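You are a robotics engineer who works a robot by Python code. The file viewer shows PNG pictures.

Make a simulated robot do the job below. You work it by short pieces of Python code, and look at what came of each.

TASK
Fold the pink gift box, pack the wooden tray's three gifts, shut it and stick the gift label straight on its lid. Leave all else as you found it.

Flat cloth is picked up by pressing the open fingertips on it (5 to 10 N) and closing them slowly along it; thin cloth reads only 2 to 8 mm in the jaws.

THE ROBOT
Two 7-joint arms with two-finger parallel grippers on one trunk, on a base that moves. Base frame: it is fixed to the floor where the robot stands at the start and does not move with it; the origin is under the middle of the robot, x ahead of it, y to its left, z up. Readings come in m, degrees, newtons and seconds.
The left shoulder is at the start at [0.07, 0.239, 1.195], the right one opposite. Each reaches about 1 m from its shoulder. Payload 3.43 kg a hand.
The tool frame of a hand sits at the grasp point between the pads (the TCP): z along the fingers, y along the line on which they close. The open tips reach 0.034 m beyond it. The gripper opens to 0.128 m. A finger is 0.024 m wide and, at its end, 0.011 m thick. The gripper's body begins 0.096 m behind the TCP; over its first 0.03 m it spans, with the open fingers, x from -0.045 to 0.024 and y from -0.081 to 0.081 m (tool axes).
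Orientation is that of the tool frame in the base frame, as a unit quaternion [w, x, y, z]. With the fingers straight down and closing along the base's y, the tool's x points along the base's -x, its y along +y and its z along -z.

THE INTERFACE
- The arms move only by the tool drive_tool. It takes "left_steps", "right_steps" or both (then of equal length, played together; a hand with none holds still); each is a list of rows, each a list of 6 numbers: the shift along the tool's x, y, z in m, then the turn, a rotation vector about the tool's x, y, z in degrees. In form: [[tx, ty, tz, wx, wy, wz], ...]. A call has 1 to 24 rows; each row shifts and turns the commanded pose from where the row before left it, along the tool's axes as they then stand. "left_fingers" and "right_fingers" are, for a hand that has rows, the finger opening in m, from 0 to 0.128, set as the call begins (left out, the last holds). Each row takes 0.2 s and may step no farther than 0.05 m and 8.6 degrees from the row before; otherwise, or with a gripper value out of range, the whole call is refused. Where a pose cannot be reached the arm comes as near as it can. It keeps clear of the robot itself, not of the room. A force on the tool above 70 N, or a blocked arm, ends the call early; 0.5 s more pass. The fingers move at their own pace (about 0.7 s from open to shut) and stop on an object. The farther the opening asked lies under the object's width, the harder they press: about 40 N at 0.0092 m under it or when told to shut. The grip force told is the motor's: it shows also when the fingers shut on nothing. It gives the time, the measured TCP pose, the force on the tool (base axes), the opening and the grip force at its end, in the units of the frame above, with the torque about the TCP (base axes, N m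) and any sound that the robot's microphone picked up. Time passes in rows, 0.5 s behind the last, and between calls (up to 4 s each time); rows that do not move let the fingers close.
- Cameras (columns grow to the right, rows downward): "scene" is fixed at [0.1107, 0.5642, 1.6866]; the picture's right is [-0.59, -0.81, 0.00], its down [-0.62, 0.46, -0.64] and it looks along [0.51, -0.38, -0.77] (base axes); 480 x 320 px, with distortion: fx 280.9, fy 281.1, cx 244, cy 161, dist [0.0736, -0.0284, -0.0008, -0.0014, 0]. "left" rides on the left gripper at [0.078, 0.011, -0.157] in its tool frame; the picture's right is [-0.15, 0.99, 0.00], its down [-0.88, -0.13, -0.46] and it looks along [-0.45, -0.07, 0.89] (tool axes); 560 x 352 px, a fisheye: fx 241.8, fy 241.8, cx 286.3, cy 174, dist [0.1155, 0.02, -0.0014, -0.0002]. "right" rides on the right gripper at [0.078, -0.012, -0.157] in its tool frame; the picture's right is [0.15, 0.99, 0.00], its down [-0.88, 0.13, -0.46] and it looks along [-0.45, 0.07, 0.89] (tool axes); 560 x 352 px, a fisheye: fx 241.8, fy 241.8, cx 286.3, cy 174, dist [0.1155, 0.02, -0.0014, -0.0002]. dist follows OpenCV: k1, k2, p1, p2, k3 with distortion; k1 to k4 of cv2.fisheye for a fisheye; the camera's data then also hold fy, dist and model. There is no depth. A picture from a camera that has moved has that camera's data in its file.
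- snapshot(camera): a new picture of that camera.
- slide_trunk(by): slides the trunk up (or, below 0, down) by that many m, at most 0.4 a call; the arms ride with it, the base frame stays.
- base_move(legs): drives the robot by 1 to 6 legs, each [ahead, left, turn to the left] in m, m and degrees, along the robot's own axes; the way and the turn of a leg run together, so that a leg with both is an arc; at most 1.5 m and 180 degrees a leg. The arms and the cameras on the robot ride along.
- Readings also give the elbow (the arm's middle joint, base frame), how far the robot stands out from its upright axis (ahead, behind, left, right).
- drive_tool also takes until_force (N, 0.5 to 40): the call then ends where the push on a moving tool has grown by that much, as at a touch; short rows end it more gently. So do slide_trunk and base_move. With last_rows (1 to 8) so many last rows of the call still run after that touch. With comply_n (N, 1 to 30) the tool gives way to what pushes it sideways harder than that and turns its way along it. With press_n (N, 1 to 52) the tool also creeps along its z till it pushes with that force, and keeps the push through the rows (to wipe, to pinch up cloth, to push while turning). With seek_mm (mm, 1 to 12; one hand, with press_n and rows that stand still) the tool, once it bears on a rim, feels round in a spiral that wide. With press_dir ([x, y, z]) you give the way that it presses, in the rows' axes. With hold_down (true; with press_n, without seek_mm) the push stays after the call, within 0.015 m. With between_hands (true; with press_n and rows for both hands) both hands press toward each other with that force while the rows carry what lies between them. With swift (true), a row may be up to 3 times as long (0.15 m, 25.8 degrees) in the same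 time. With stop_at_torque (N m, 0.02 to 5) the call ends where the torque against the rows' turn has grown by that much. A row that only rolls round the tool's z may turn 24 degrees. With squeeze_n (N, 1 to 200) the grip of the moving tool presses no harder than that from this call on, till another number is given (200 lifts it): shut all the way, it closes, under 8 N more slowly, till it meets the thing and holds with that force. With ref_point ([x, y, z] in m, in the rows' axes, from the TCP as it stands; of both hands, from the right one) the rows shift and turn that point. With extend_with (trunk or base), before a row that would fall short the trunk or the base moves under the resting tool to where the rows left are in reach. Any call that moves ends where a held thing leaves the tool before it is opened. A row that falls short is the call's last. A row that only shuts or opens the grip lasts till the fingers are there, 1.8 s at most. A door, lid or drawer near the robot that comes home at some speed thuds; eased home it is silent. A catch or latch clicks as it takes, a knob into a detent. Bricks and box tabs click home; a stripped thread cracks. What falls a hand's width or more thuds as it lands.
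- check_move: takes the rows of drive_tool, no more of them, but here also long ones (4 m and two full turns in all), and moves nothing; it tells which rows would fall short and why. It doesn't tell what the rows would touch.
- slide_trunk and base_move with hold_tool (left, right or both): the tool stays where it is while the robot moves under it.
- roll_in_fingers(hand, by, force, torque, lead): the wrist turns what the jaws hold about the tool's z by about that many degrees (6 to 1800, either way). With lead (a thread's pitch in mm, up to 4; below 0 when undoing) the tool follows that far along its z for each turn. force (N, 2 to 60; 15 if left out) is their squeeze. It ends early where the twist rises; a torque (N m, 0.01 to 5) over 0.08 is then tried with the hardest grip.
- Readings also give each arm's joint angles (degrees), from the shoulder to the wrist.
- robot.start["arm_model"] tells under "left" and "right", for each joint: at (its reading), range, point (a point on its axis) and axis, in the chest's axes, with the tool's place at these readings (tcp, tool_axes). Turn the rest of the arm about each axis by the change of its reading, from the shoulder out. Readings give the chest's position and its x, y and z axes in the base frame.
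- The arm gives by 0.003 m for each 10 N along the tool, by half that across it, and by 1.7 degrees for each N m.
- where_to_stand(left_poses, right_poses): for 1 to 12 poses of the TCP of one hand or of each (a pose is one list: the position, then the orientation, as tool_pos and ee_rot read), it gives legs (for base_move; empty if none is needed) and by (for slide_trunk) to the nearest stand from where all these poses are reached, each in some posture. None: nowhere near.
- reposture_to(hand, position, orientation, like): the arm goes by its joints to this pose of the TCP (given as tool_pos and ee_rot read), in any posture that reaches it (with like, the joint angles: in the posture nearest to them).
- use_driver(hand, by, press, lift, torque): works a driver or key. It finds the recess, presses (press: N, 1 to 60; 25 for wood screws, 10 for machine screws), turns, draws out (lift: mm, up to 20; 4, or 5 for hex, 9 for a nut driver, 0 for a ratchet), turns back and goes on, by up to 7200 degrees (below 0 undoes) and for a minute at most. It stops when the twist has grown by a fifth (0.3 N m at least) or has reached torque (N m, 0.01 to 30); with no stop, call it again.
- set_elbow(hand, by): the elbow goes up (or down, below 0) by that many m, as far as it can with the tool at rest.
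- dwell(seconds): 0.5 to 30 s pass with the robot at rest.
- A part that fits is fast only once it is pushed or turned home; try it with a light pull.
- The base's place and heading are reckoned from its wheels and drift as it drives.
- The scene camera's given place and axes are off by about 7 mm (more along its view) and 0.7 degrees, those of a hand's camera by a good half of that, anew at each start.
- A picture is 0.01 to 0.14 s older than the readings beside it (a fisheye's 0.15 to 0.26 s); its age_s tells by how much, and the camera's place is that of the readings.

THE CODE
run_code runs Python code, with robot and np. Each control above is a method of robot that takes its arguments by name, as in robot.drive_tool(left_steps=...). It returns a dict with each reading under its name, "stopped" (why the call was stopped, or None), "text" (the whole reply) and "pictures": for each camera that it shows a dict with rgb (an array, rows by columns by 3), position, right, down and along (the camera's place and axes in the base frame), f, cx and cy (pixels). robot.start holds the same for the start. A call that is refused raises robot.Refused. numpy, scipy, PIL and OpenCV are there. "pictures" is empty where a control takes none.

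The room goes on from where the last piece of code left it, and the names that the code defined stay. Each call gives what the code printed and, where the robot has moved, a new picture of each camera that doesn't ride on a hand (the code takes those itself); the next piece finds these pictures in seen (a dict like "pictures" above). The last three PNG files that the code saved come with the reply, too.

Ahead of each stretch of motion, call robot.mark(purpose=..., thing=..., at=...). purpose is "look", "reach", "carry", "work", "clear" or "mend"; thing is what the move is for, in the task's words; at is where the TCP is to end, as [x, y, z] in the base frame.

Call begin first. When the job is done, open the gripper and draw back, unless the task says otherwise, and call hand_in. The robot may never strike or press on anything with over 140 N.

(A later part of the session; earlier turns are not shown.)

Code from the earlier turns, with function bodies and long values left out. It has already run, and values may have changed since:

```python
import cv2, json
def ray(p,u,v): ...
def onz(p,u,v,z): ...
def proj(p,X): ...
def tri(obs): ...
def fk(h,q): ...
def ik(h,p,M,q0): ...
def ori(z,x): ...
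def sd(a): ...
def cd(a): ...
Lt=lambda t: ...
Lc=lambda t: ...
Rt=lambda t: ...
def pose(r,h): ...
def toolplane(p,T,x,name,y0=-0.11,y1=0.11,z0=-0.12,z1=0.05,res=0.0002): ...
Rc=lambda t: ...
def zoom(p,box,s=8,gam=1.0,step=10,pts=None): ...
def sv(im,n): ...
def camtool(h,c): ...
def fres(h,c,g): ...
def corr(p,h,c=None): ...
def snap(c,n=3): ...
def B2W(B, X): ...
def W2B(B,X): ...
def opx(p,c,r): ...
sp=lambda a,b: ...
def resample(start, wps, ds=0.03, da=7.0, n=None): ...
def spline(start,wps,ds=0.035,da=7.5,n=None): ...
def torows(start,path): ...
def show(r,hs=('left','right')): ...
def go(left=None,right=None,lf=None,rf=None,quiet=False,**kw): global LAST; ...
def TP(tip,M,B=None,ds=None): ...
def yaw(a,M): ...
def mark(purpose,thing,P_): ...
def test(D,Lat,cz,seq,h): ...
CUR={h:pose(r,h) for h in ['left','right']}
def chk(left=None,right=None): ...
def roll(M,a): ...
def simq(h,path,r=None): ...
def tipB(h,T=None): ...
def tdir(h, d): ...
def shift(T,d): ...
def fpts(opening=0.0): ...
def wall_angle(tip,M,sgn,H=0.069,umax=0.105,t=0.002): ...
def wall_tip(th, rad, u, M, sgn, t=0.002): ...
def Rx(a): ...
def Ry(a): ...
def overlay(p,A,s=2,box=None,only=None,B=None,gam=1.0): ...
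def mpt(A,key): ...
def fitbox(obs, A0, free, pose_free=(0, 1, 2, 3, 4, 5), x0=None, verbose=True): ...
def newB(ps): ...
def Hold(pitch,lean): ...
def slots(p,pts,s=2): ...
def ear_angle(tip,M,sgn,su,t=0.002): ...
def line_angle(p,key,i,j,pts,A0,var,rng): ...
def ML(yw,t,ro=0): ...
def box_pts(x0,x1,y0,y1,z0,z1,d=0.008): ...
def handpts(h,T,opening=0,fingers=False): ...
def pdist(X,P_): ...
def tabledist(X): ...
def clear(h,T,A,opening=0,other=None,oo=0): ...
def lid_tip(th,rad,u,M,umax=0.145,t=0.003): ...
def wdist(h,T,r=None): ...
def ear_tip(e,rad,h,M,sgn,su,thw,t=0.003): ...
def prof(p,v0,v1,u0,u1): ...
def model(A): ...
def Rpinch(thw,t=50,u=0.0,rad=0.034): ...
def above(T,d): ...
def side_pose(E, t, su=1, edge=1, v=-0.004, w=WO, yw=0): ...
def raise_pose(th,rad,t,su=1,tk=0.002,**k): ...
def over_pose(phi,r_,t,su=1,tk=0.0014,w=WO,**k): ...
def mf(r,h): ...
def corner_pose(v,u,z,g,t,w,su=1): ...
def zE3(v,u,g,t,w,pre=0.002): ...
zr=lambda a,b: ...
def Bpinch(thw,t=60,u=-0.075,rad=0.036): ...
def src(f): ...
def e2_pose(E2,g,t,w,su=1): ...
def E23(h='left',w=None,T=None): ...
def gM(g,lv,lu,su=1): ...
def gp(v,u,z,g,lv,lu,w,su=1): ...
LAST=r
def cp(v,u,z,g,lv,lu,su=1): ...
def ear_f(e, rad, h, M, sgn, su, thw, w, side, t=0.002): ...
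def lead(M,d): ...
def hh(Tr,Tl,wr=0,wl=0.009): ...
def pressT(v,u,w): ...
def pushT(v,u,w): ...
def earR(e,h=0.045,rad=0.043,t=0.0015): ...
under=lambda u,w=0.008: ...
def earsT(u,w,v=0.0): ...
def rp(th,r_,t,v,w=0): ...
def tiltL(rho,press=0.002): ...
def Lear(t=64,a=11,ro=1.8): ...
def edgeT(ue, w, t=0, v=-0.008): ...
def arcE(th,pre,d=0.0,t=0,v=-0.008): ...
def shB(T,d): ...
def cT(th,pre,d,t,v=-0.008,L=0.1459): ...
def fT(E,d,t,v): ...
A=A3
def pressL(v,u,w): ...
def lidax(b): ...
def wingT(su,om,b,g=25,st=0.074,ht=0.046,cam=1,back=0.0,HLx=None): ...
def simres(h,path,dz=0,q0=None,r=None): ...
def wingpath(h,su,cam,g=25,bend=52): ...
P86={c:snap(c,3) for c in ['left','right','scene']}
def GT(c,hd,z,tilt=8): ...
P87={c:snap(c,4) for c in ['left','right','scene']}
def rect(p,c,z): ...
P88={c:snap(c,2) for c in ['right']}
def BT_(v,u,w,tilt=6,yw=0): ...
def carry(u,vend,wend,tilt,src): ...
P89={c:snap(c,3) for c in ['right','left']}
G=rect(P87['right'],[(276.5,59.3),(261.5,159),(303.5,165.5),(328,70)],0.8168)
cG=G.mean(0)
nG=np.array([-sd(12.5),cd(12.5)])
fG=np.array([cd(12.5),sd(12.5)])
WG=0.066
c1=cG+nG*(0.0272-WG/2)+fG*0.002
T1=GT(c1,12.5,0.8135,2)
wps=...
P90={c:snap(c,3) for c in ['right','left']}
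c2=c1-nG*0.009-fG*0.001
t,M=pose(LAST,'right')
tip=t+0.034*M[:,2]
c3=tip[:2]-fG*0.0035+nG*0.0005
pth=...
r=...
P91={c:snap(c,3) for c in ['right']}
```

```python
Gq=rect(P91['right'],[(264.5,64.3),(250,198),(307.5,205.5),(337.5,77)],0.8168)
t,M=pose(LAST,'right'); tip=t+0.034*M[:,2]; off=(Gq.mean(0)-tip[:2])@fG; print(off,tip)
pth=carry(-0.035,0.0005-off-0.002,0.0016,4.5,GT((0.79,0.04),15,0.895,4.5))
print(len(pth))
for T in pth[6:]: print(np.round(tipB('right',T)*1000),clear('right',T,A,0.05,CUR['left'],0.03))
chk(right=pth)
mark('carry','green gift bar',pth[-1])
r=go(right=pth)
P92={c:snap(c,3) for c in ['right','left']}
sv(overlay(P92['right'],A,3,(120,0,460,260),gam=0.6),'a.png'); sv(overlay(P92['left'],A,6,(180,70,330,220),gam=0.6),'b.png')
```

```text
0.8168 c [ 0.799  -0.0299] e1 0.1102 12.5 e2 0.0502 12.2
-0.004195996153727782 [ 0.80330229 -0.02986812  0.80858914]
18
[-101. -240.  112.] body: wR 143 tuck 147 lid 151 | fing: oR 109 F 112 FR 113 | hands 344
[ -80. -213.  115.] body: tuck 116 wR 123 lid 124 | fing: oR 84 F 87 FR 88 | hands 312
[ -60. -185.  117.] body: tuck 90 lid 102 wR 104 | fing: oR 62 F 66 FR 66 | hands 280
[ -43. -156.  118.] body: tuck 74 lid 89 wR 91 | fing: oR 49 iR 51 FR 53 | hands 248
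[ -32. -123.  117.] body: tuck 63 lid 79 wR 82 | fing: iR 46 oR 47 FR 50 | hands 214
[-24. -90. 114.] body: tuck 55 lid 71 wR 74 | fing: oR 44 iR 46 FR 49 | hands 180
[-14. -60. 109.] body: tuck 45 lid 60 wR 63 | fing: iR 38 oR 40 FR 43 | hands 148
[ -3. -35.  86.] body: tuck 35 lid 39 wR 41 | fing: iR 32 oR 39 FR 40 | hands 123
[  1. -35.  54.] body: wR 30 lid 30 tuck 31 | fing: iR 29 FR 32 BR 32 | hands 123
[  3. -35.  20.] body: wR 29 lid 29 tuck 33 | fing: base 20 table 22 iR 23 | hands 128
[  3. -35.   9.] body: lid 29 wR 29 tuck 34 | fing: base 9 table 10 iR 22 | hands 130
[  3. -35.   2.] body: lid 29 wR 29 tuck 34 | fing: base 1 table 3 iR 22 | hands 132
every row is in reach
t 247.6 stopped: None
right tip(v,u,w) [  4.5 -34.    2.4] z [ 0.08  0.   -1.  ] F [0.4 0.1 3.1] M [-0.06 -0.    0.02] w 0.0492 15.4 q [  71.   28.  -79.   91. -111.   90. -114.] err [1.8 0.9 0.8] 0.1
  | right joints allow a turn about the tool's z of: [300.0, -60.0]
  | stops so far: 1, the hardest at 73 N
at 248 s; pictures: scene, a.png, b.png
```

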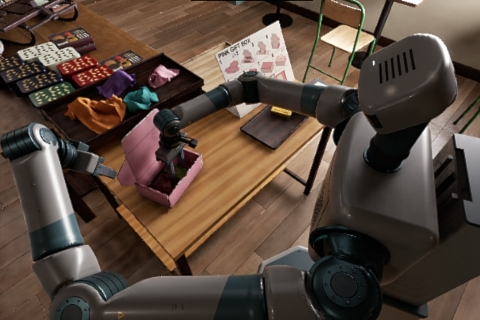

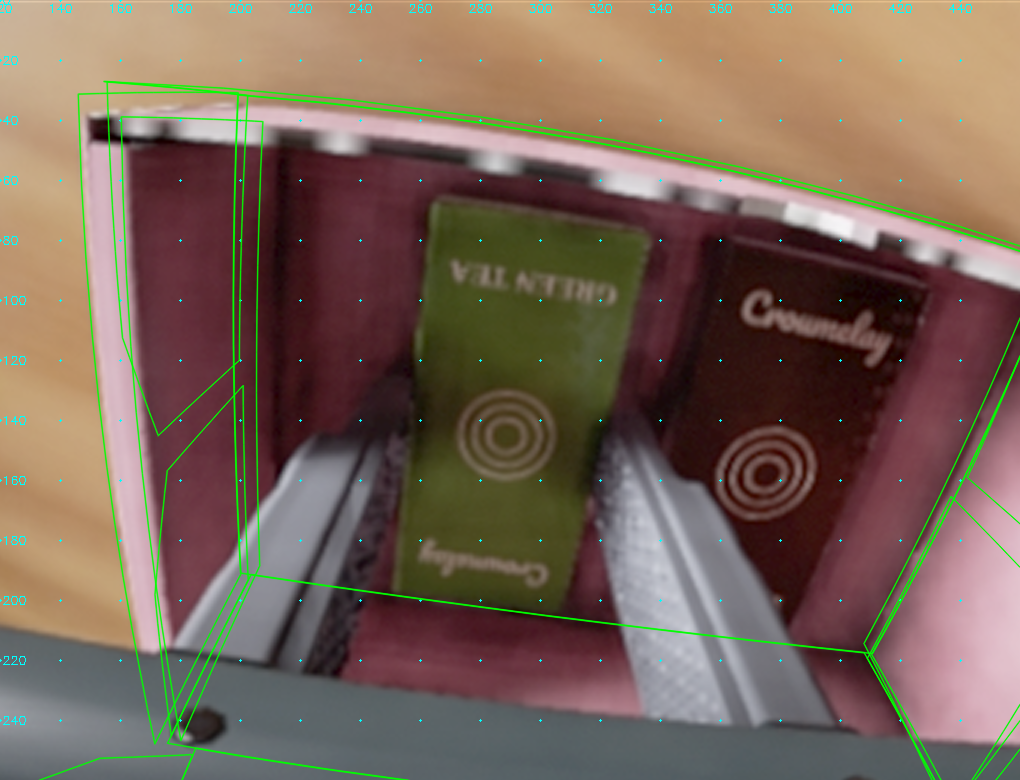

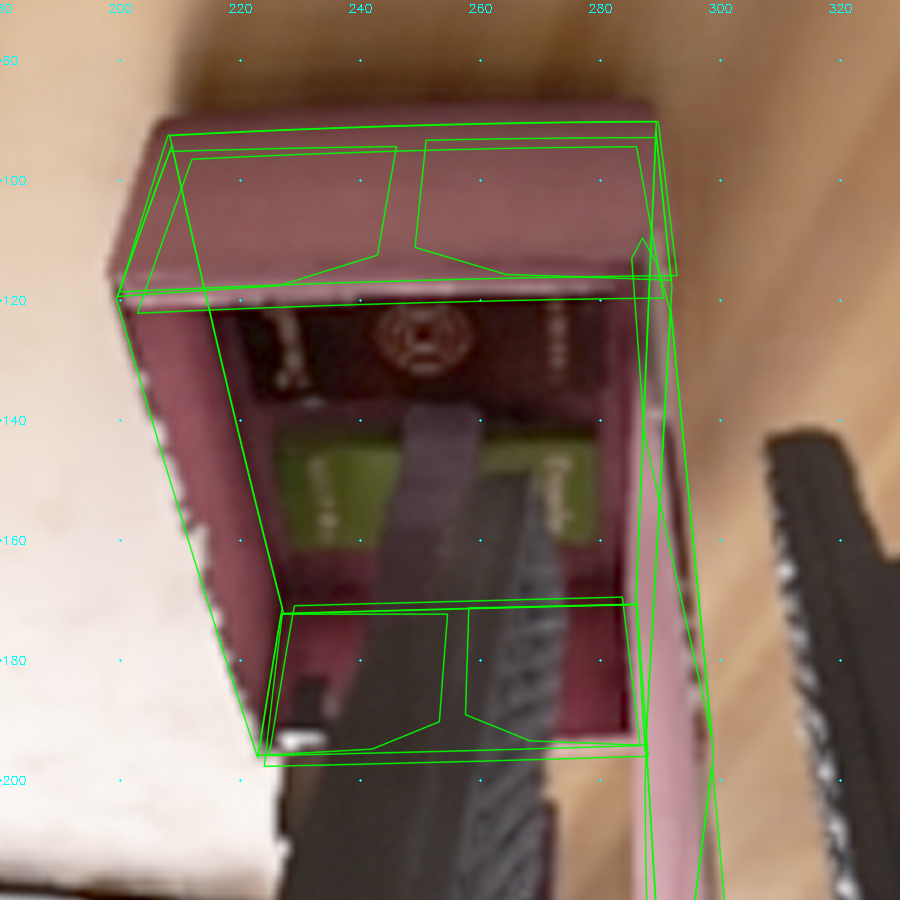

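```python
cY=np.array([0.8405,-0.2055]); fY=np.array([cd(31.2),sd(31.2)]); nY=np.array([-sd(31.2),cd(31.2)])
Yh=GT(cY-fY*0.005,31.2,0.868,6)
wps=[BT_(0.0025,-0.035,0.045,4.5),BT_(-0.005,-0.043,0.094,5),BT_(-0.045,-0.17,0.112),GT((0.812,-0.05),30,0.908,6),GT(cY+[-0.008,0.02],31.2,0.893,6),Yh]
pth=[CUR['right']]+spline(CUR['right'],wps,ds=0.038)
print(len(pth))
for T in pth[:8]: print(np.round(tipB('right',T)*1000),clear('right',T,A,0.058,CUR['left'],0.03))
chk(right=pth)
mark('reach','yellow gift box',Yh)
r=go(right=pth,rf=0.058)
P93={c:snap(c,4) for c in ['right','left','scene']}
sv(zoom(P93['right'],(0,0,560,352),2,0.7,20),'a.png'); sv(zoom(P93['right'],(180,30,400,220),5,0.5,10),'b.png')
```

```text
20
[  3. -35.   2.] body: lid 29 wR 29 tuck 34 | fing: base 1 table 3 iR 18 | hands 132
[  3. -35.  38.] body: wR 29 lid 29 tuck 31 | fing: iR 22 BR 28 FR 28 | hands 125
[ -1. -38.  78.] body: tuck 33 lid 34 wR 36 | fing: iR 23 oR 30 FR 31 | hands 125
[ -7. -49.  98.] body: tuck 40 lid 49 wR 52 | fing: iR 29 oR 32 FR 36 | hands 137
[-15. -79. 105.] body: tuck 49 lid 61 wR 63 | fing: oR 34 iR 35 FR 39 | hands 167
[ -26. -120.  110.] body: tuck 60 lid 73 wR 75 | fing: iR 40 oR 42 FR 45 | hands 209
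[ -40. -159.  112.] body: tuck 74 lid 86 wR 89 | fing: oR 43 iR 45 FR 47 | hands 251
[ -57. -192.  112.] body: tuck 95 lid 104 wR 106 | fing: oR 60 F 64 FR 65 | hands 285
every row is in reach
t 252.5 stopped: None
right tip(v,u,w) [-238.7 -569.8   65.2] z [ 0.1   0.01 -0.99] F [0.8 0.5 0.4] M [-0.01 -0.03  0.  ] w 0.0584 0.1 q [  65.  103.  -80.  112.  -91.   68. -168.] err [ 1.7 -0.4  0.2] 0.4
  | right joints allow a turn about the tool's z of: [340.0, 0.0]
  | stops so far: 1, the hardest at 73 N
at 252 s; pictures: scene, a.png, b.png
```

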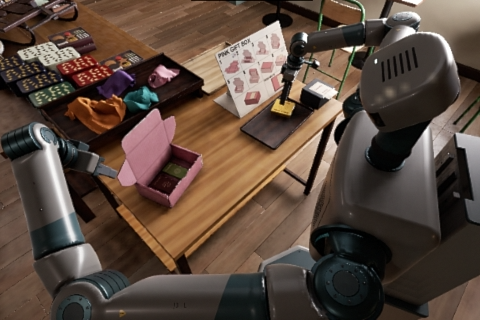

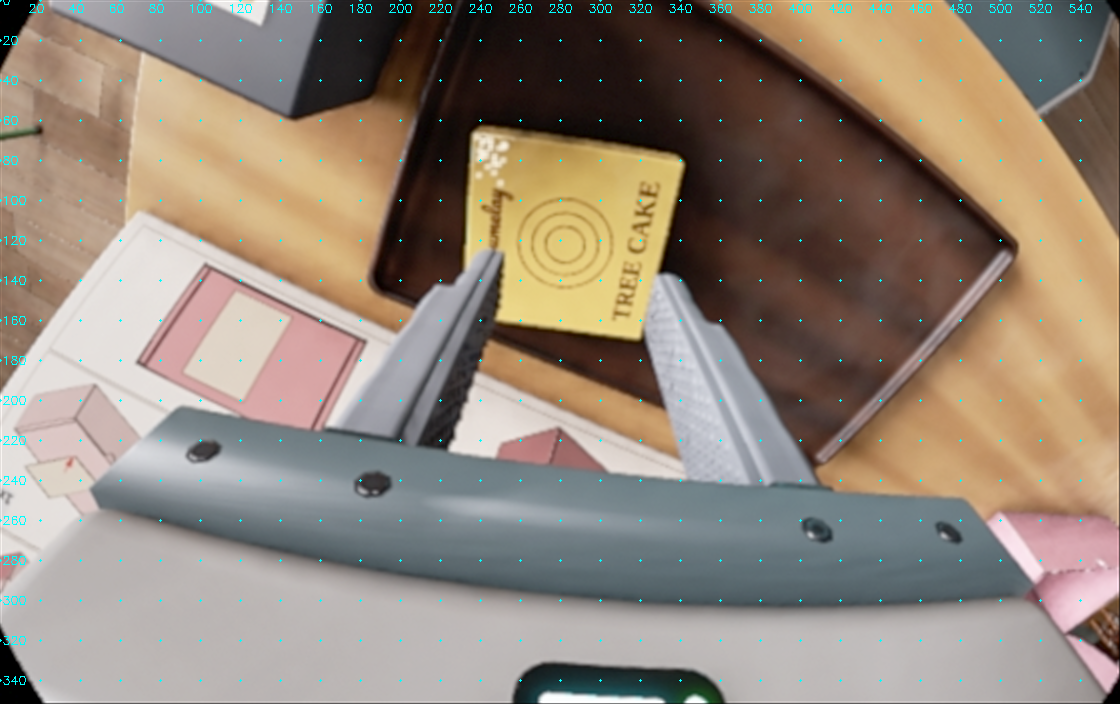

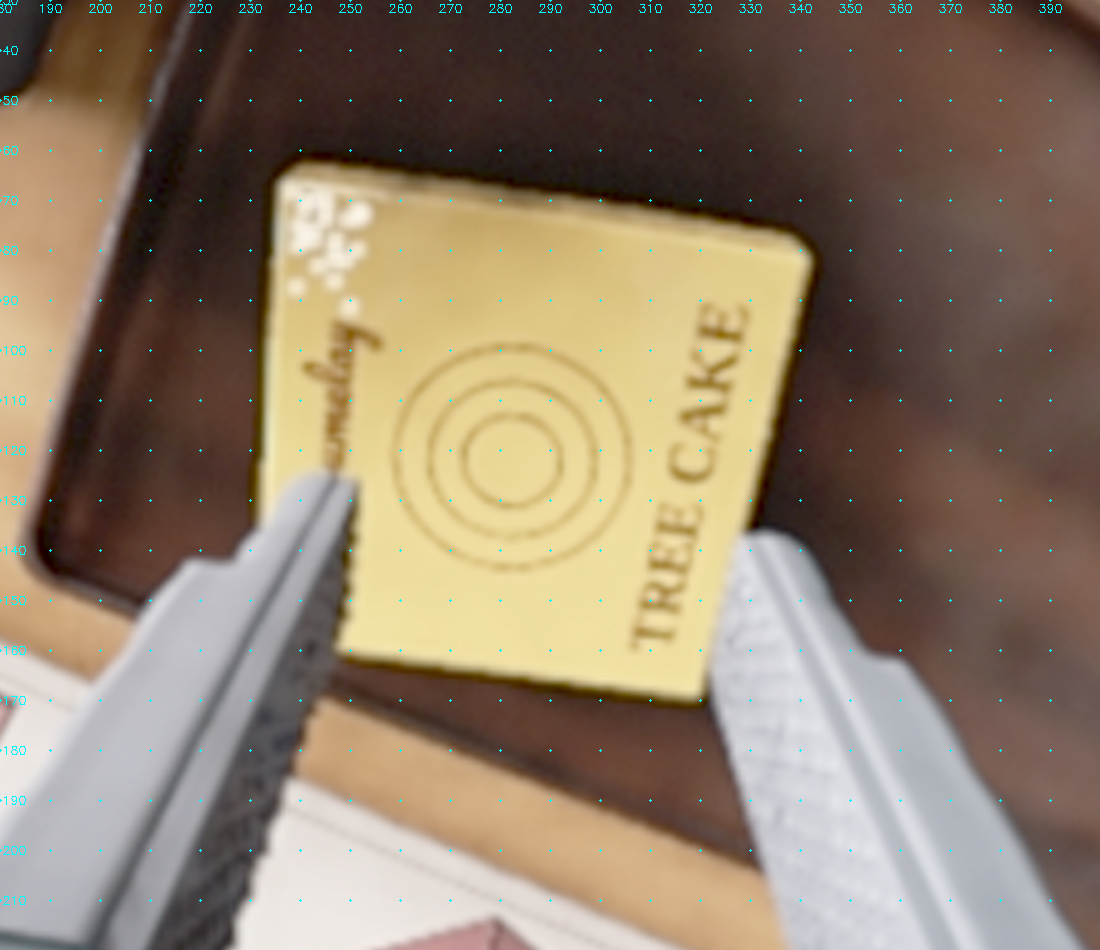

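```python
p=P93['right']
print(tri([(P87['right'],113,96),(p,282.3,122)]), tri([(P88['right'],131,130),(p,282.3,122)]))
Y=rect(p,[(235,65),(229.5,159),(321,170.5),(343,80.5)],0.826)
cY=Y.mean(0); print('rim',[np.round([(onz(p,u,v,0.814)[:2]-cY)@nY,(onz(p,u,v,0.814)[:2]-cY)@fY],4) for u,v in [(203,100),(197,100),(210,75)]])
# card plane from corners seen twice
print(tri([(P87['right'],31,149.5),(p,103,132)]),tri([(P87['right'],83,161.5),(p,183,170.5)]),tri([(P87['right'],10,189.5),(p,68.5,181)]))
sv(zoom(p,(0,95,220,290),5,0.9,10),'a.png'); sv(zoom(P87['right'],(0,130,230,260),5,0.9,10),'b.png'); sv(zoom(P93['scene'],(205,15,345,130),8,0.9,0),'c.png')
```

```text
(array([ 0.84338927, -0.21006447,  0.81629357]), [0.001545223678388911, 0.0015452236783886123]) (array([ 0.84422366, -0.20867006,  0.81501053]), [0.0024101231816396206, 0.0024101231816395325])
0.826 c [ 0.8392 -0.2129] e1 0.0945 31.4 e2 0.0957 32.1
rim [array([-0.0796, -0.0076]), array([-0.0858, -0.0069]), array([-0.073 , -0.0328])]
(array([ 0.98396378, -0.36722214,  0.81119382]), [0.0006342710172396187, 0.0006342710172396906]) (array([ 0.96262974, -0.26206096,  0.81383044]), [0.0006289060718789721, 0.0006289060718791746]) (array([ 1.0172624 , -0.3612697 ,  0.87012511]), [0.0004495115534643495, 0.00044951155346438916])
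at 252 s; pictures: a.png, b.png, c.png
```

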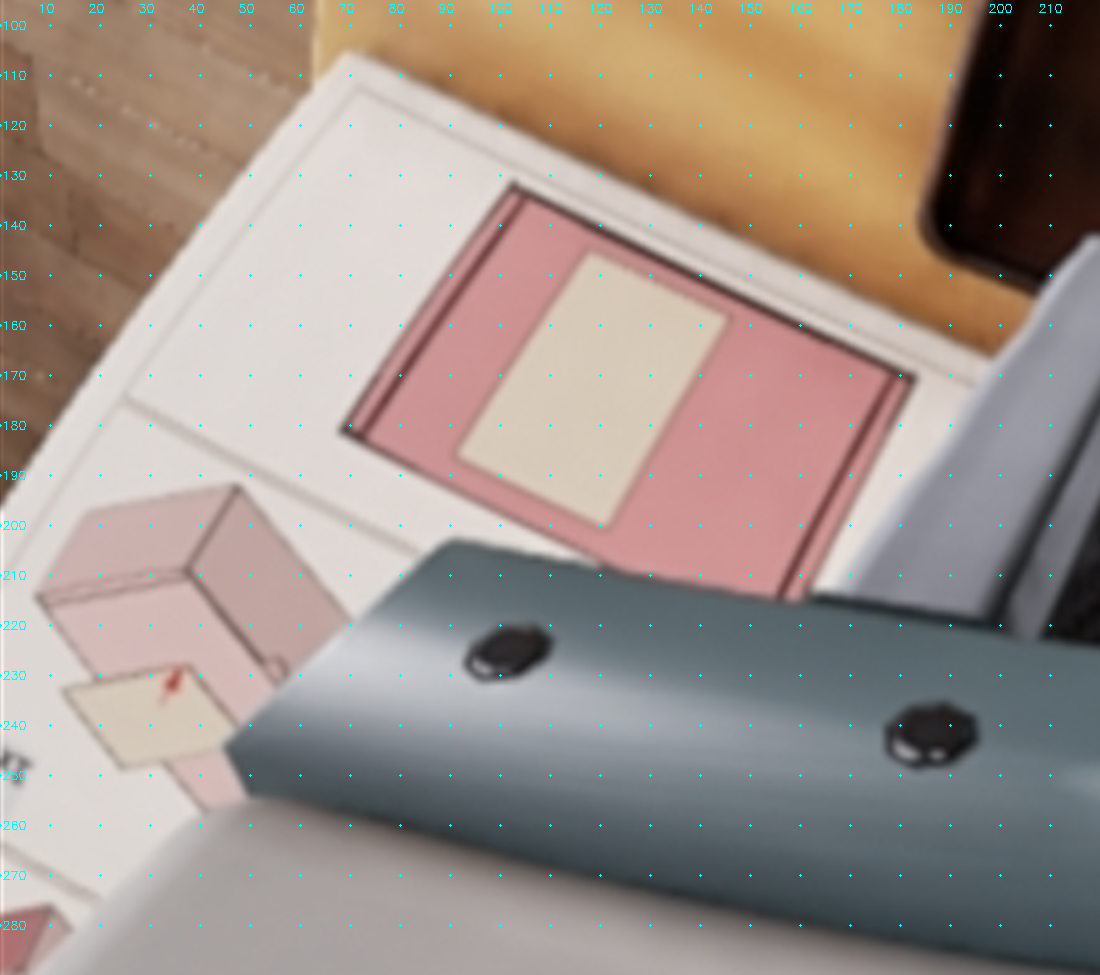

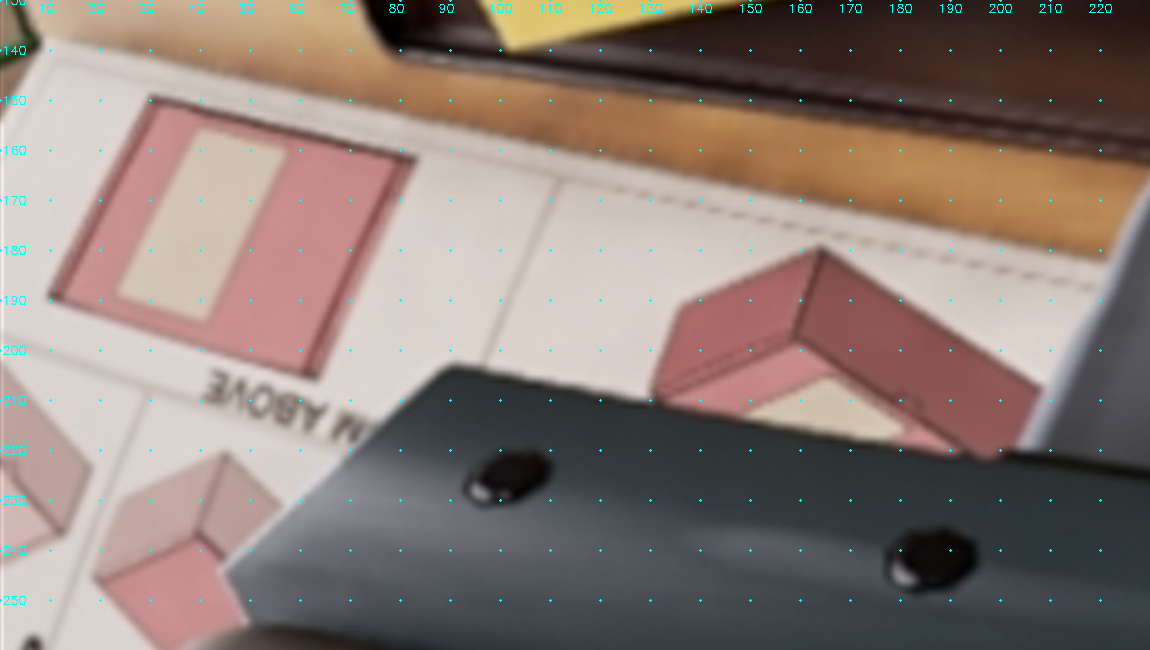

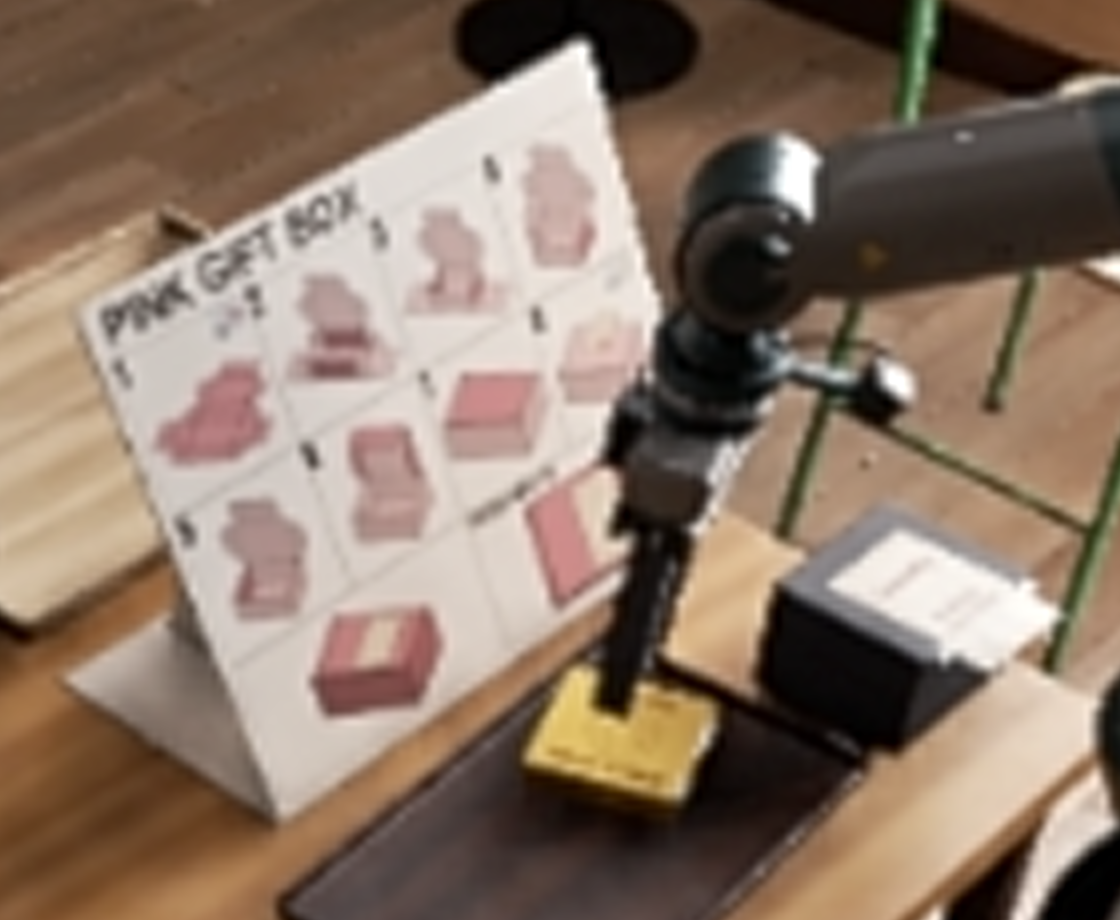

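```python
C0=np.array([0.98396,-0.36722,0.81119]); C1=np.array([0.96263,-0.26206,0.81383]); C2=np.array([1.01726,-0.36127,0.87013])
nc=np.cross(C1-C0,C2-C0); nc/=np.linalg.norm(nc)
ex=(C0-C1); ex[2]=0; ex/=np.linalg.norm(ex); ey=np.cross(nc,ex); ey*=np.sign(ey[2]); ey/=np.linalg.norm(ey); nc=np.cross(ex,ey)
def oncard(p,u,v):
    d=ray(p,u,v); o=np.array(p['position']); X=o+d*((C1-o)@nc)/(d@nc); return np.array([(X-C1)@ex,(X-C1)@ey])
def cardim(p,x0,x1,y0,y1,res=0.0003):
    Xg,Yg=np.meshgrid(np.arange(x0,x1,res),np.arange(y1,y0,-res))
    uv=proj(p,C1+Xg.reshape(-1,1)*ex+Yg.reshape(-1,1)*ey).reshape(Xg.shape+(2,)).astype(np.float32)
    return cv2.remap(p['rgb'],uv[...,0],uv[...,1],cv2.INTER_CUBIC)
for p_,box,lab in [(p,[(183.3,170.5),(102.7,131.3),(68,181)],[(146,158.3),(117.5,144.7),(91,186),(121.7,201)]),(P87['right'],[(83.3,161.3),(30.5,149),(9.8,189.7),(63,206)],[(57.5,159.7),(39.7,155.5),(23,188.7),(41.7,194.3)])]:
    b=np.array([oncard(p_,*q) for q in box]); l=np.array([oncard(p_,*q) for q in lab])
    Mx=np.linalg.inv(np.array([b[1]-b[0],b[2]-b[1]]).T); f=(l-b[0])@Mx.T
    print(np.round(b,4).tolist()); print(np.round((f-0.5)*[0.2166,0.1395],4).tolist(),'centre',np.round((f.mean(0)-0.5)*[0.2166,0.1395],4))
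sv(cardim(p,-0.06,0.17,-0.02,0.2),'a.png'); sv(cardim(P87['right'],-0.2,0.17,-0.02,0.2,0.0004),'b.png'); sv(cardim(P89['scene'] if 'scene' in P89 else P86['scene'],-0.26,0.17,-0.02,0.3,0.0004),'c.png')
```

```text
[[-0.0003, -0.0008], [0.1076, -0.0031], [0.1079, 0.0656]]
[[-0.0176, -0.0571], [0.0582, -0.0563], [0.0571, 0.0564], [-0.019, 0.056]] centre [ 0.0197 -0.0002]
[[-0.0006, 0.0003], [0.107, -0.0018], [0.1066, 0.0667], [0.0003, 0.0683]]
[[-0.0167, -0.0565], [0.0578, -0.0562], [0.0588, 0.0551], [-0.0184, 0.0547]] centre [ 0.0204 -0.0007]
at 252 s; pictures: a.png, b.png, c.png
```

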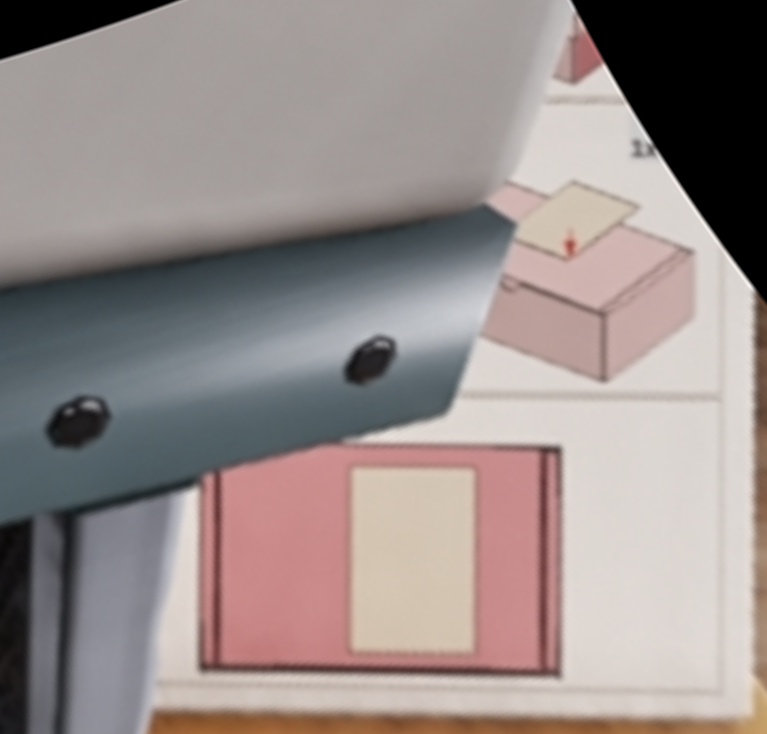

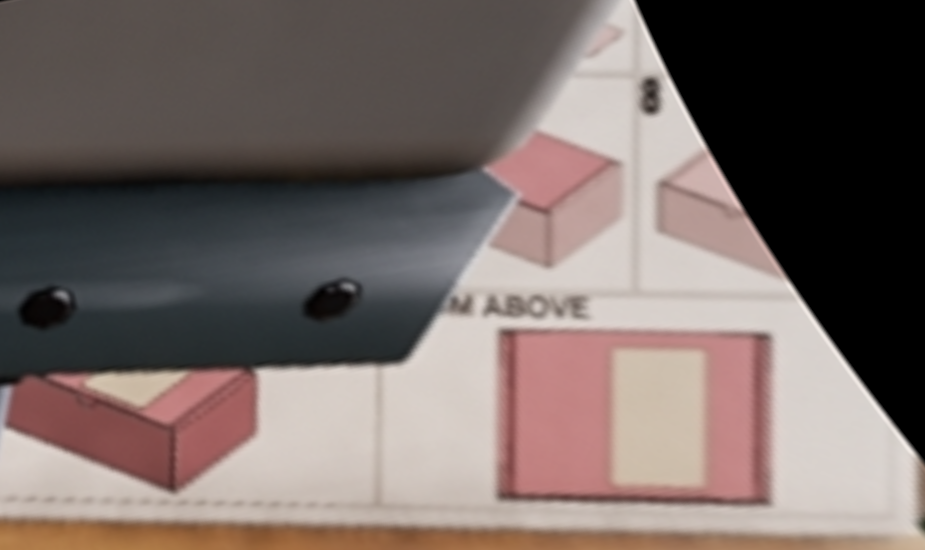

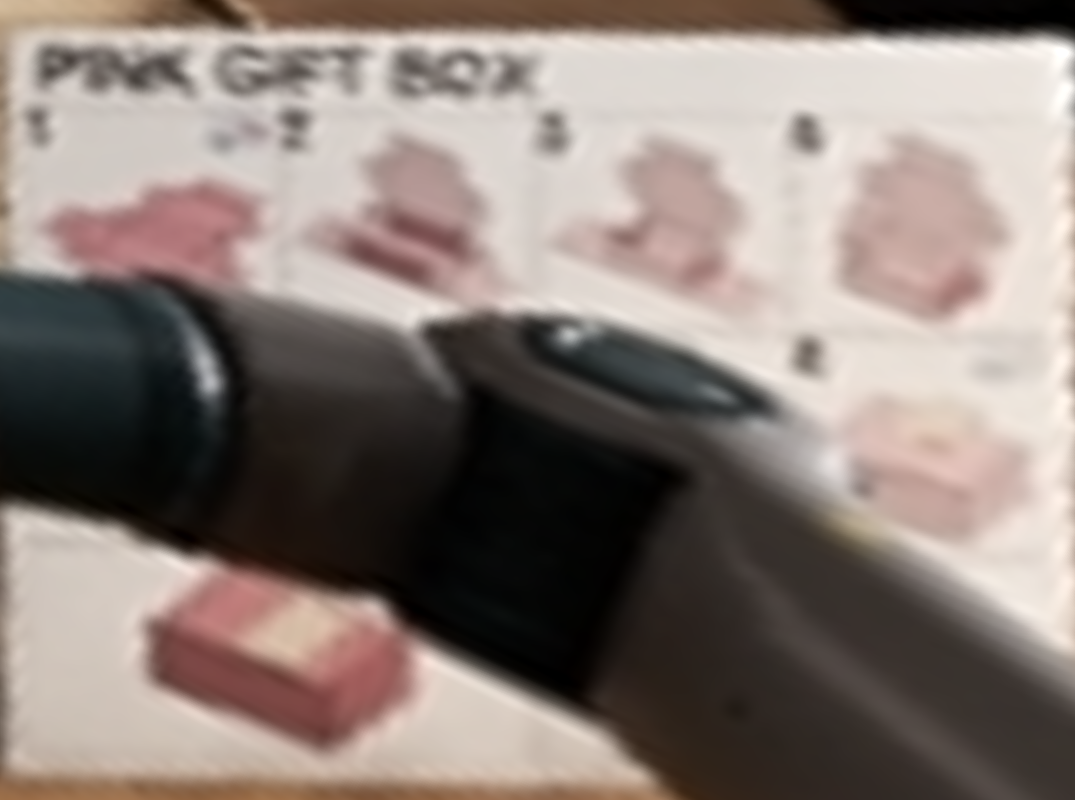

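```python
Tg=GT(cY-fY*0.0005,31.6,0.8108,6)
pth=spline(CUR['right'],[GT(cY-fY*0.003,31.6,0.848,6),Tg],n=5)
chk(right=pth); simq('right',pth)
mark('reach','yellow gift box',Tg)
r=go(right=pth,rf=0.113)
if abs(r['right_wrist_force'][2])<4 and not r['stopped']:
    r=go(right=[Tg]*4,rf=0.0,squeeze_n=16)
P94={c:snap(c,3) for c in ['right']}
sv(zoom(P94['right'],(0,0,560,352),2,0.7,20),'a.png')
```

```text
every row is in reach
2 [  63.  102.  -84.  110.  -93.   63. -169.] 0.0 elb [-0.58 -0.62  0.42]
4 [  62.  100.  -86.  109.  -95.   60. -168.] 0.0 elb [-0.57 -0.62  0.42]
t 254.1 stopped: None
right tip(v,u,w) [-240.3 -574.8    7.8] z [ 0.1   0.01 -1.  ] F [-0.6 -0.  -0.2] M [ 0.05 -0.01  0.  ] w 0.1126 0.0 q [  61.  101.  -86.  109.  -94.   60. -169.] err [ 0.3  0.2 -0. ] 0.5
  | right joints allow a turn about the tool's z of: [340.0, 0.0]
  | stops so far: 1, the hardest at 73 N
t 256.1 stopped: None
right tip(v,u,w) [-239.9 -574.7    7.7] z [ 0.1   0.01 -1.  ] F [1.2 0.3 0.8] M [ 0.11  0.01 -0.04] w 0.0938 14.7 q [  61.  101.  -85.  109.  -94.   60. -168.] err [ 0.8  0.4 -0.1] 0.4
  | left_mean force: [-0.05, 0.16, -0.03]
  | right_mean force: [0.45, -0.04, 0.24]
  | right joints allow a turn about the tool's z of: [340.0, 0.0]
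  | stops so far: 1, the hardest at 73 N
at 256 s; pictures: scene, a.png
```

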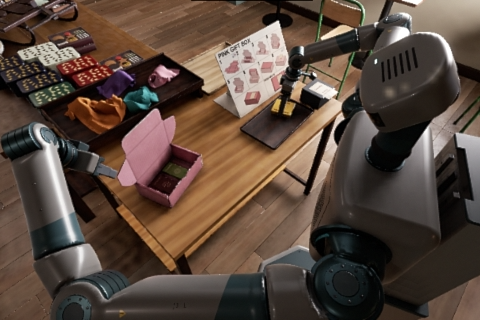

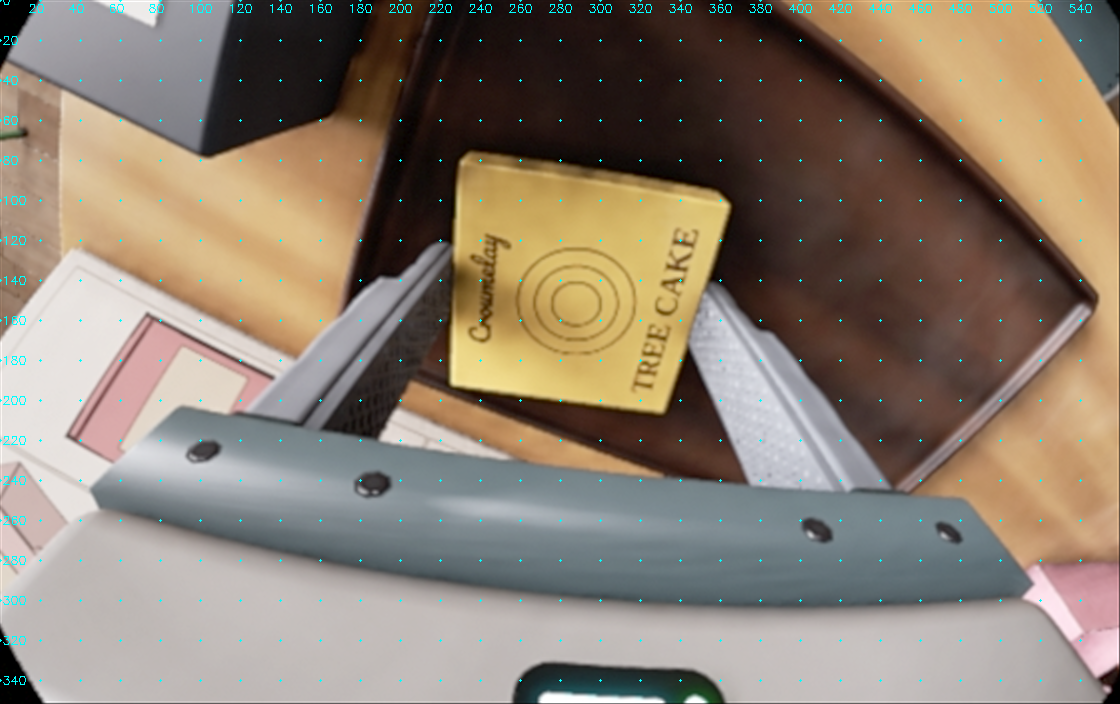

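```python
up1=(CUR['right'][0]+[-0.002,0.002,0.035],CUR['right'][1])
pth=spline(CUR['right'],[up1,GT((0.815,-0.12),30,0.895,6),BT_(-0.045,-0.17,0.118),BT_(-0.016,-0.035,0.112),BT_(-0.002,0.002,0.088),BT_(0.001,0.002,0.055),BT_(0.001,0.002,0.031)],ds=0.036)+[BT_(0.001,0.002,0.021),BT_(0.001,0.002,0.015)]
print(len(pth))
for T in pth[10:]: print(np.round(tipB('right',T)*1000),clear('right',T,A,0.104,CUR['left'],0.03))
chk(right=pth)
mark('carry','yellow gift box',pth[-1])
r=go(right=pth)
P95={c:snap(c,4) for c in ['right','left','scene']}
sv(overlay(P95['right'],A,2,gam=0.6),'a.png'); sv(overlay(P95['left'],A,6,(180,70,330,270),gam=0.6),'b.png')
```

```text
23
[ -99. -268.  115.] body: wR 157 tuck 167 lid 172 | fing: oR 110 F 113 FR 113 | hands 369
[ -81. -236.  117.] body: tuck 135 wR 137 lid 142 | fing: oR 82 F 85 FR 86 | hands 335
[ -64. -205.  118.] body: tuck 106 lid 116 wR 117 | fing: oR 59 F 62 FR 63 | hands 301
[ -47. -174.  118.] body: tuck 82 lid 96 wR 98 | fing: oR 47 iR 48 F 50 | hands 267
[ -35. -142.  118.] body: tuck 69 lid 85 wR 88 | fing: iR 48 oR 50 FR 52 | hands 234
[ -28. -106.  117.] body: tuck 63 lid 79 wR 82 | fing: F 56 iR 65 oR 69 | hands 197
[-24. -70. 115.] body: tuck 58 lid 75 wR 77 | fing: oR 46 iR 49 FR 51 | hands 161
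[-17. -37. 112.] body: tuck 51 lid 67 wR 70 | fing: iR 41 oR 42 FR 45 | hands 127
[-4. -4. 97.] body: tuck 39 lid 48 wR 55 | fing: iR 42 oR 48 iL 48 | hands 91
[ 0.  2. 67.] body: lid 35 tuck 35 wL 40 | fing: iL 34 iR 39 FL 39 | hands 85
[ 1.  2. 31.] body: lid 34 tuck 38 wL 40 | fing: iL 29 base 30 table 32 | hands 90
[ 1.  2. 21.] body: lid 34 tuck 39 wL 40 | fing: base 20 table 22 iL 28 | hands 91
[ 1.  2. 15.] body: lid 35 tuck 40 wL 40 | fing: base 14 table 16 iL 28 | hands 92
every row is in reach
t 261.1 stopped: None
right tip(v,u,w) [ 3.   4.7 17.7] z [ 0.1  -0.   -0.99] F [-0.   0.1  3.2] M [-0.06  0.14  0.04] w 0.0938 15.4 q [  73.   24.  -79.   91. -111.   92. -110.] err [2.1 2.7 2.7] 0.1
  | right joints allow a turn about the tool's z of: [300.0, -60.0]
  | stops so far: 1, the hardest at 73 N
at 261 s; pictures: scene, a.png, b.png
```

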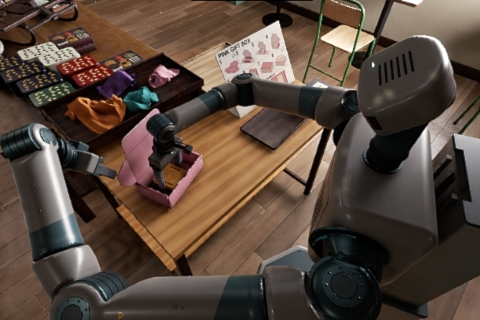

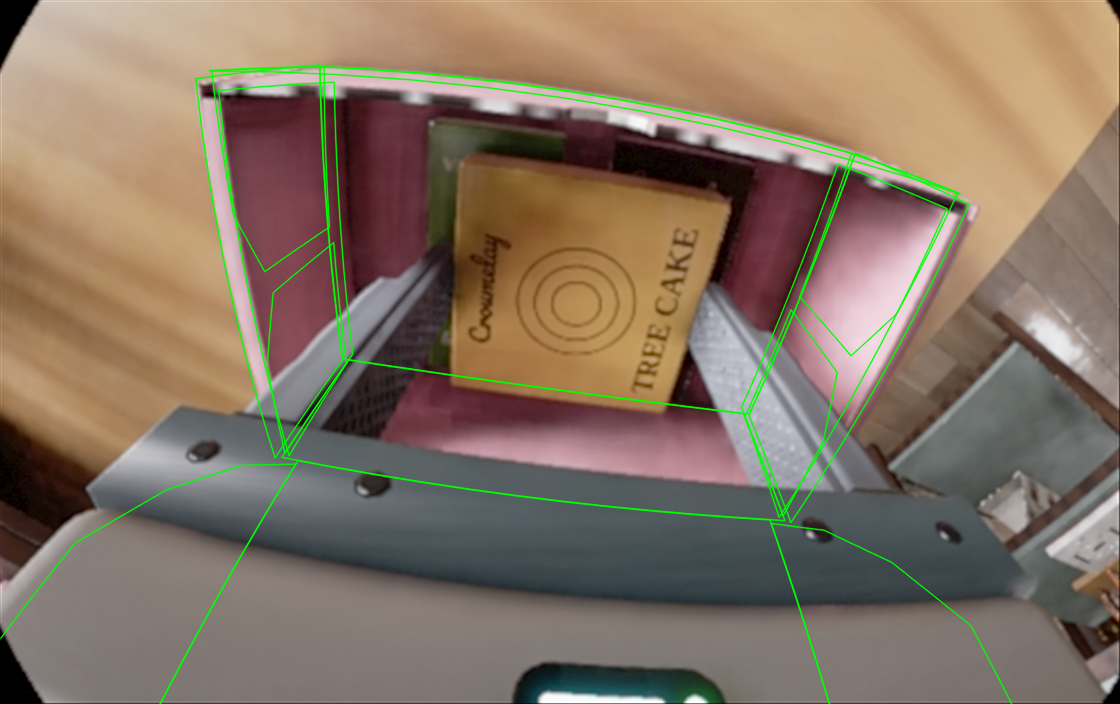

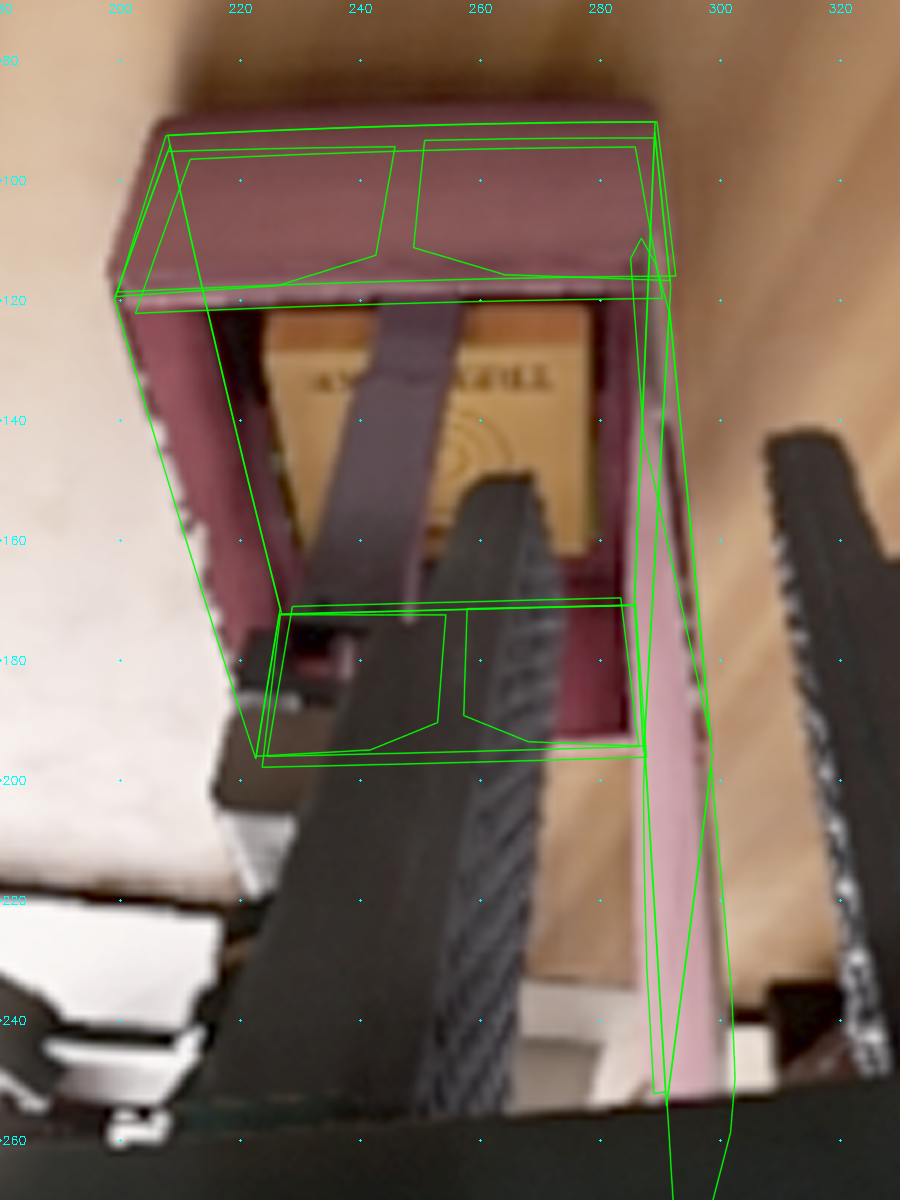

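```python
Rw=wingT(-1,0,90,12,st=0.080,ht=0.044,cam=1,back=0.07)
wps=[BT_(0.0,0.003,0.055),BT_(-0.012,-0.006,0.098,5,-3),BT_(-0.025,-0.085,0.155,3,-25),BT_(0.0,-0.15,0.212,2,-60),Rw]
pth=[CUR['right']]+spline(CUR['right'],wps,ds=0.036,da=8)
print(len(pth))
for T in pth: print(np.round(tipB('right',T)*1000),clear('right',T,A,0.106,CUR['left'],0.03))
simq('right',pth); chk(right=pth)
```

```text
15
[ 1.  2. 15.] body: lid 35 tuck 40 wL 40 | fing: base 14 table 16 iL 27 | hands 92
[ 0.  3. 50.] body: lid 35 tuck 37 wL 40 | fing: iL 33 FL 36 BL 36 | hands 86
[-8. -1. 85.] body: tuck 39 lid 42 wL 50 | fing: iR 38 iL 39 FR 43 | hands 90
[-16. -17. 112.] body: tuck 38 lid 57 wR 74 | fing: iR 46 oR 50 FR 51 | hands 111
[-22. -49. 133.] body: tuck 34 lid 72 wR 91 | fing: lid 61 oR 62 iR 62 | hands 147
[-25. -79. 151.] body: tuck 31 lid 85 wR 100 | fing: lid 55 tuck 56 oR 82 | hands 175
[-23. -98. 167.] body: tuck 35 lid 98 wR 107 | fing: tuck 45 lid 47 wR 65 | hands 195
[ -20. -116.  183.] body: tuck 48 lid 113 wR 118 | fing: tuck 35 lid 37 wR 44 | hands 214
[ -15. -131.  198.] body: tuck 65 lid 126 wR 131 | fing: tuck 24 lid 27 wR 27 | hands 228
[  -8. -144.  208.] body: tuck 74 lid 136 wR 140 | fing: tuck 20 wR 22 lid 25 | hands 230
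[   3. -151.  212.] body: tuck 76 lid 139 wR 144 | fing: tuck 17 lid 21 wR 22 | hands 232
[  16. -155.  214.] body: tuck 86 lid 144 wR 148 | fing: wR 24 lid 27 tuck 27 | hands 243
[  31. -157.  216.] body: tuck 97 lid 150 wR 155 | fing: wR 33 lid 41 tuck 41 | hands 257
[  48. -158.  217.] body: tuck 107 lid 156 wR 160 | fing: wR 47 lid 56 tuck 56 | hands 271
[  69. -155.  218.] body: tuck 112 lid 159 wR 163 | fing: wR 62 lid 71 tuck 71 | hands 279
2 [  77.   25.  -77.   94. -106.   97. -107.] 0.0 elb [-0.17 -0.31  0.31]
5 [ 81.  34. -72. 100. -99. 104. -88.] 0.0 elb [-0.18 -0.37  0.34]
8 [ 84.  38. -69.  97. -95. 109. -71.] 0.0 elb [-0.2  -0.4   0.36]
11 [ 85.  38. -66.  88. -94. 108. -57.] 0.0 elb [-0.2  -0.4   0.37]
14 [ 84.  37. -63.  75. -92. 103. -47.] 0.0 elb [-0.19 -0.39  0.37]
every row is in reach
at 261 s; pictures: scene
```

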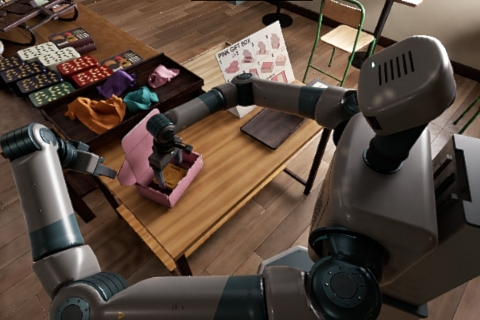

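```python
def wpaths(gR=12,gL=25,bend=52):
    out={}
    for h,su,g,st,ht,cam,om0 in (('left',1,gL,0.074,0.046,-1,13),('right',-1,gR,0.080,0.044,1,0)):
        out[h]=[wingT(su,om0+(93-om0)*f,90,g,st,ht,cam) for f in np.linspace(0,1,13)]+[wingT(su,93,b,g,st,ht,cam) for b in np.linspace(90,bend,7)[1:]]
    return out
for gR in (12,18,25):
  for dz in (0,0.08):
    W_=wpaths(gR)
    for h,pre in (('left',[CUR['left']]),('right',pth)):
        Q,E=simres(h,pre+W_[h],dz); n=len(pre)
        if h=='right' or gR==12: print(gR,dz,h,'err',round(E[n:].max(),1),'mid',np.round(Q[n+12]),'end',np.round(Q[-1]),'maxq6',round(np.abs(Q[n:,5]).max()))
W_=wpaths(12)
for i in (0,6,12,15,18):
    A_=dict(A); om=min(i,12)/12; A_.update(wL=13+80*om,wR=93*om,lid=max(0,i-12)/6*38)
    print(i,clear('left',W_['left'][i],A_,0.003,W_['right'][i],0.003),'||',clear('right',W_['right'][i],A_,0.003))
```

```text
12 0 left err 0.0 mid [  71.   11.  -63.   96.   47. -105.   66.] end [ 58.  19. -83. 120.  -2. -97.  83.] maxq6 105
12 0 right err 0.0 mid [  75.   33.  -63.   99. -112.  105.   66.] end [  60.   42.  -74.  132. -161.   98.   85.] maxq6 105
12 0.08 left err 0.0 mid [  61.   11.  -63.   95.   38. -101.   63.] end [ 47.  19. -81. 113. -12. -89.  81.] maxq6 101
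12 0.08 right err 0.1 mid [  65.   33.  -61.   98. -121.  102.   63.] end [  97.   29. -137.  126. -161.   78.  133.] maxq6 102
18 0 right err 0.0 mid [  73.   35.  -62.  104. -118.  104.   68.] end [  96.   36. -124.  133. -161.   88.  122.] maxq6 104
18 0.08 right err 10.4 mid [  62.   34.  -60.  104. -127.  101.   65.] end [ 100.   21. -144.  126. -161.   83.  143.] maxq6 101
25 0 right err 8.7 mid [  70.   35.  -61.  110. -126.  104.   70.] end [ 107.   21. -144.  133. -161.   90.  145.] maxq6 104
25 0.08 right err 22.1 mid [  58.   34.  -58.  109. -136.  101.   66.] end [  97.   18. -144.  125. -161.   92.  146.] maxq6 101
0 body: tuck 69 wL 93 lid 97 | fing: wL 0 lid 34 tuck 57 | hands 228 || body: tuck 59 lid 91 wR 94 | fing: wR 0 lid 32 tuck 45 | 
6 body: tuck 65 wL 93 lid 97 | fing: wL 0 lid 33 tuck 55 | hands 149 || body: tuck 55 lid 91 wR 93 | fing: wR 0 lid 31 tuck 43 | 
12 body: tuck 54 wL 93 lid 94 | fing: wL 1 lid 32 tuck 52 | hands 32 || body: tuck 42 lid 88 wR 93 | fing: wR 1 lid 29 tuck 39 | 
15 body: tuck 54 wL 93 lid 94 | fing: wL 1 lid 32 oL 46 | hands 32 || body: tuck 42 lid 88 wR 93 | fing: wR 1 lid 29 tuck 39 | 
18 body: tuck 54 table 81 wL 92 | fing: wL 1 oL 19 iL 19 | hands 32 || body: tuck 42 lid 88 wR 93 | fing: wR 1 oR 26 iR 27 |
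at 261 s; pictures: none, as the robot has not moved
```

```python
GR=dict(g=6,st=0.082,ht=0.042,cam=1); GL=dict(g=25,st=0.074,ht=0.046,cam=-1)
Rw=wingT(-1,0,90,back=0.068,**GR)
wps[-1]=Rw
pth=[CUR['right']]+spline(CUR['right'],wps,ds=0.036,da=8)
print(min(int(clear('right',T,A,0.106).split('fing: ')[1].split()[1]) for T in pth[2:])); chk(right=pth)
mark('reach','right wing of the gift box lid',Rw)
r=go(right=pth,rf=0.106)
P96={c:snap(c,4) for c in ['right','left','scene']}
sv(overlay(P96['right'],A,2,gam=0.7),'a.png'); sv(zoom(P96['left'],(180,70,330,270),6,0.6),'b.png'); sv(overlay(P96['scene'],A,8,(110,95,240,225)),'c.png')
```

```text
16
every row is in reach
t 266.2 stopped: None
right tip(v,u,w) [  70.4 -144.4  218.6] z [-0.01  0.11 -0.99] F [-0.4  0.  -0.2] M [0.01 0.02 0.01] w 0.1056 0.1 q [ 93.  36. -79.  76. -86.  99. -44.] err [ 1.8  1.2 -0.3] 0.4
  | right joints allow a turn about the tool's z of: [210.0, -120.0]
  | stops so far: 1, the hardest at 73 N
at 266 s; pictures: scene, a.png, b.png, c.png
```

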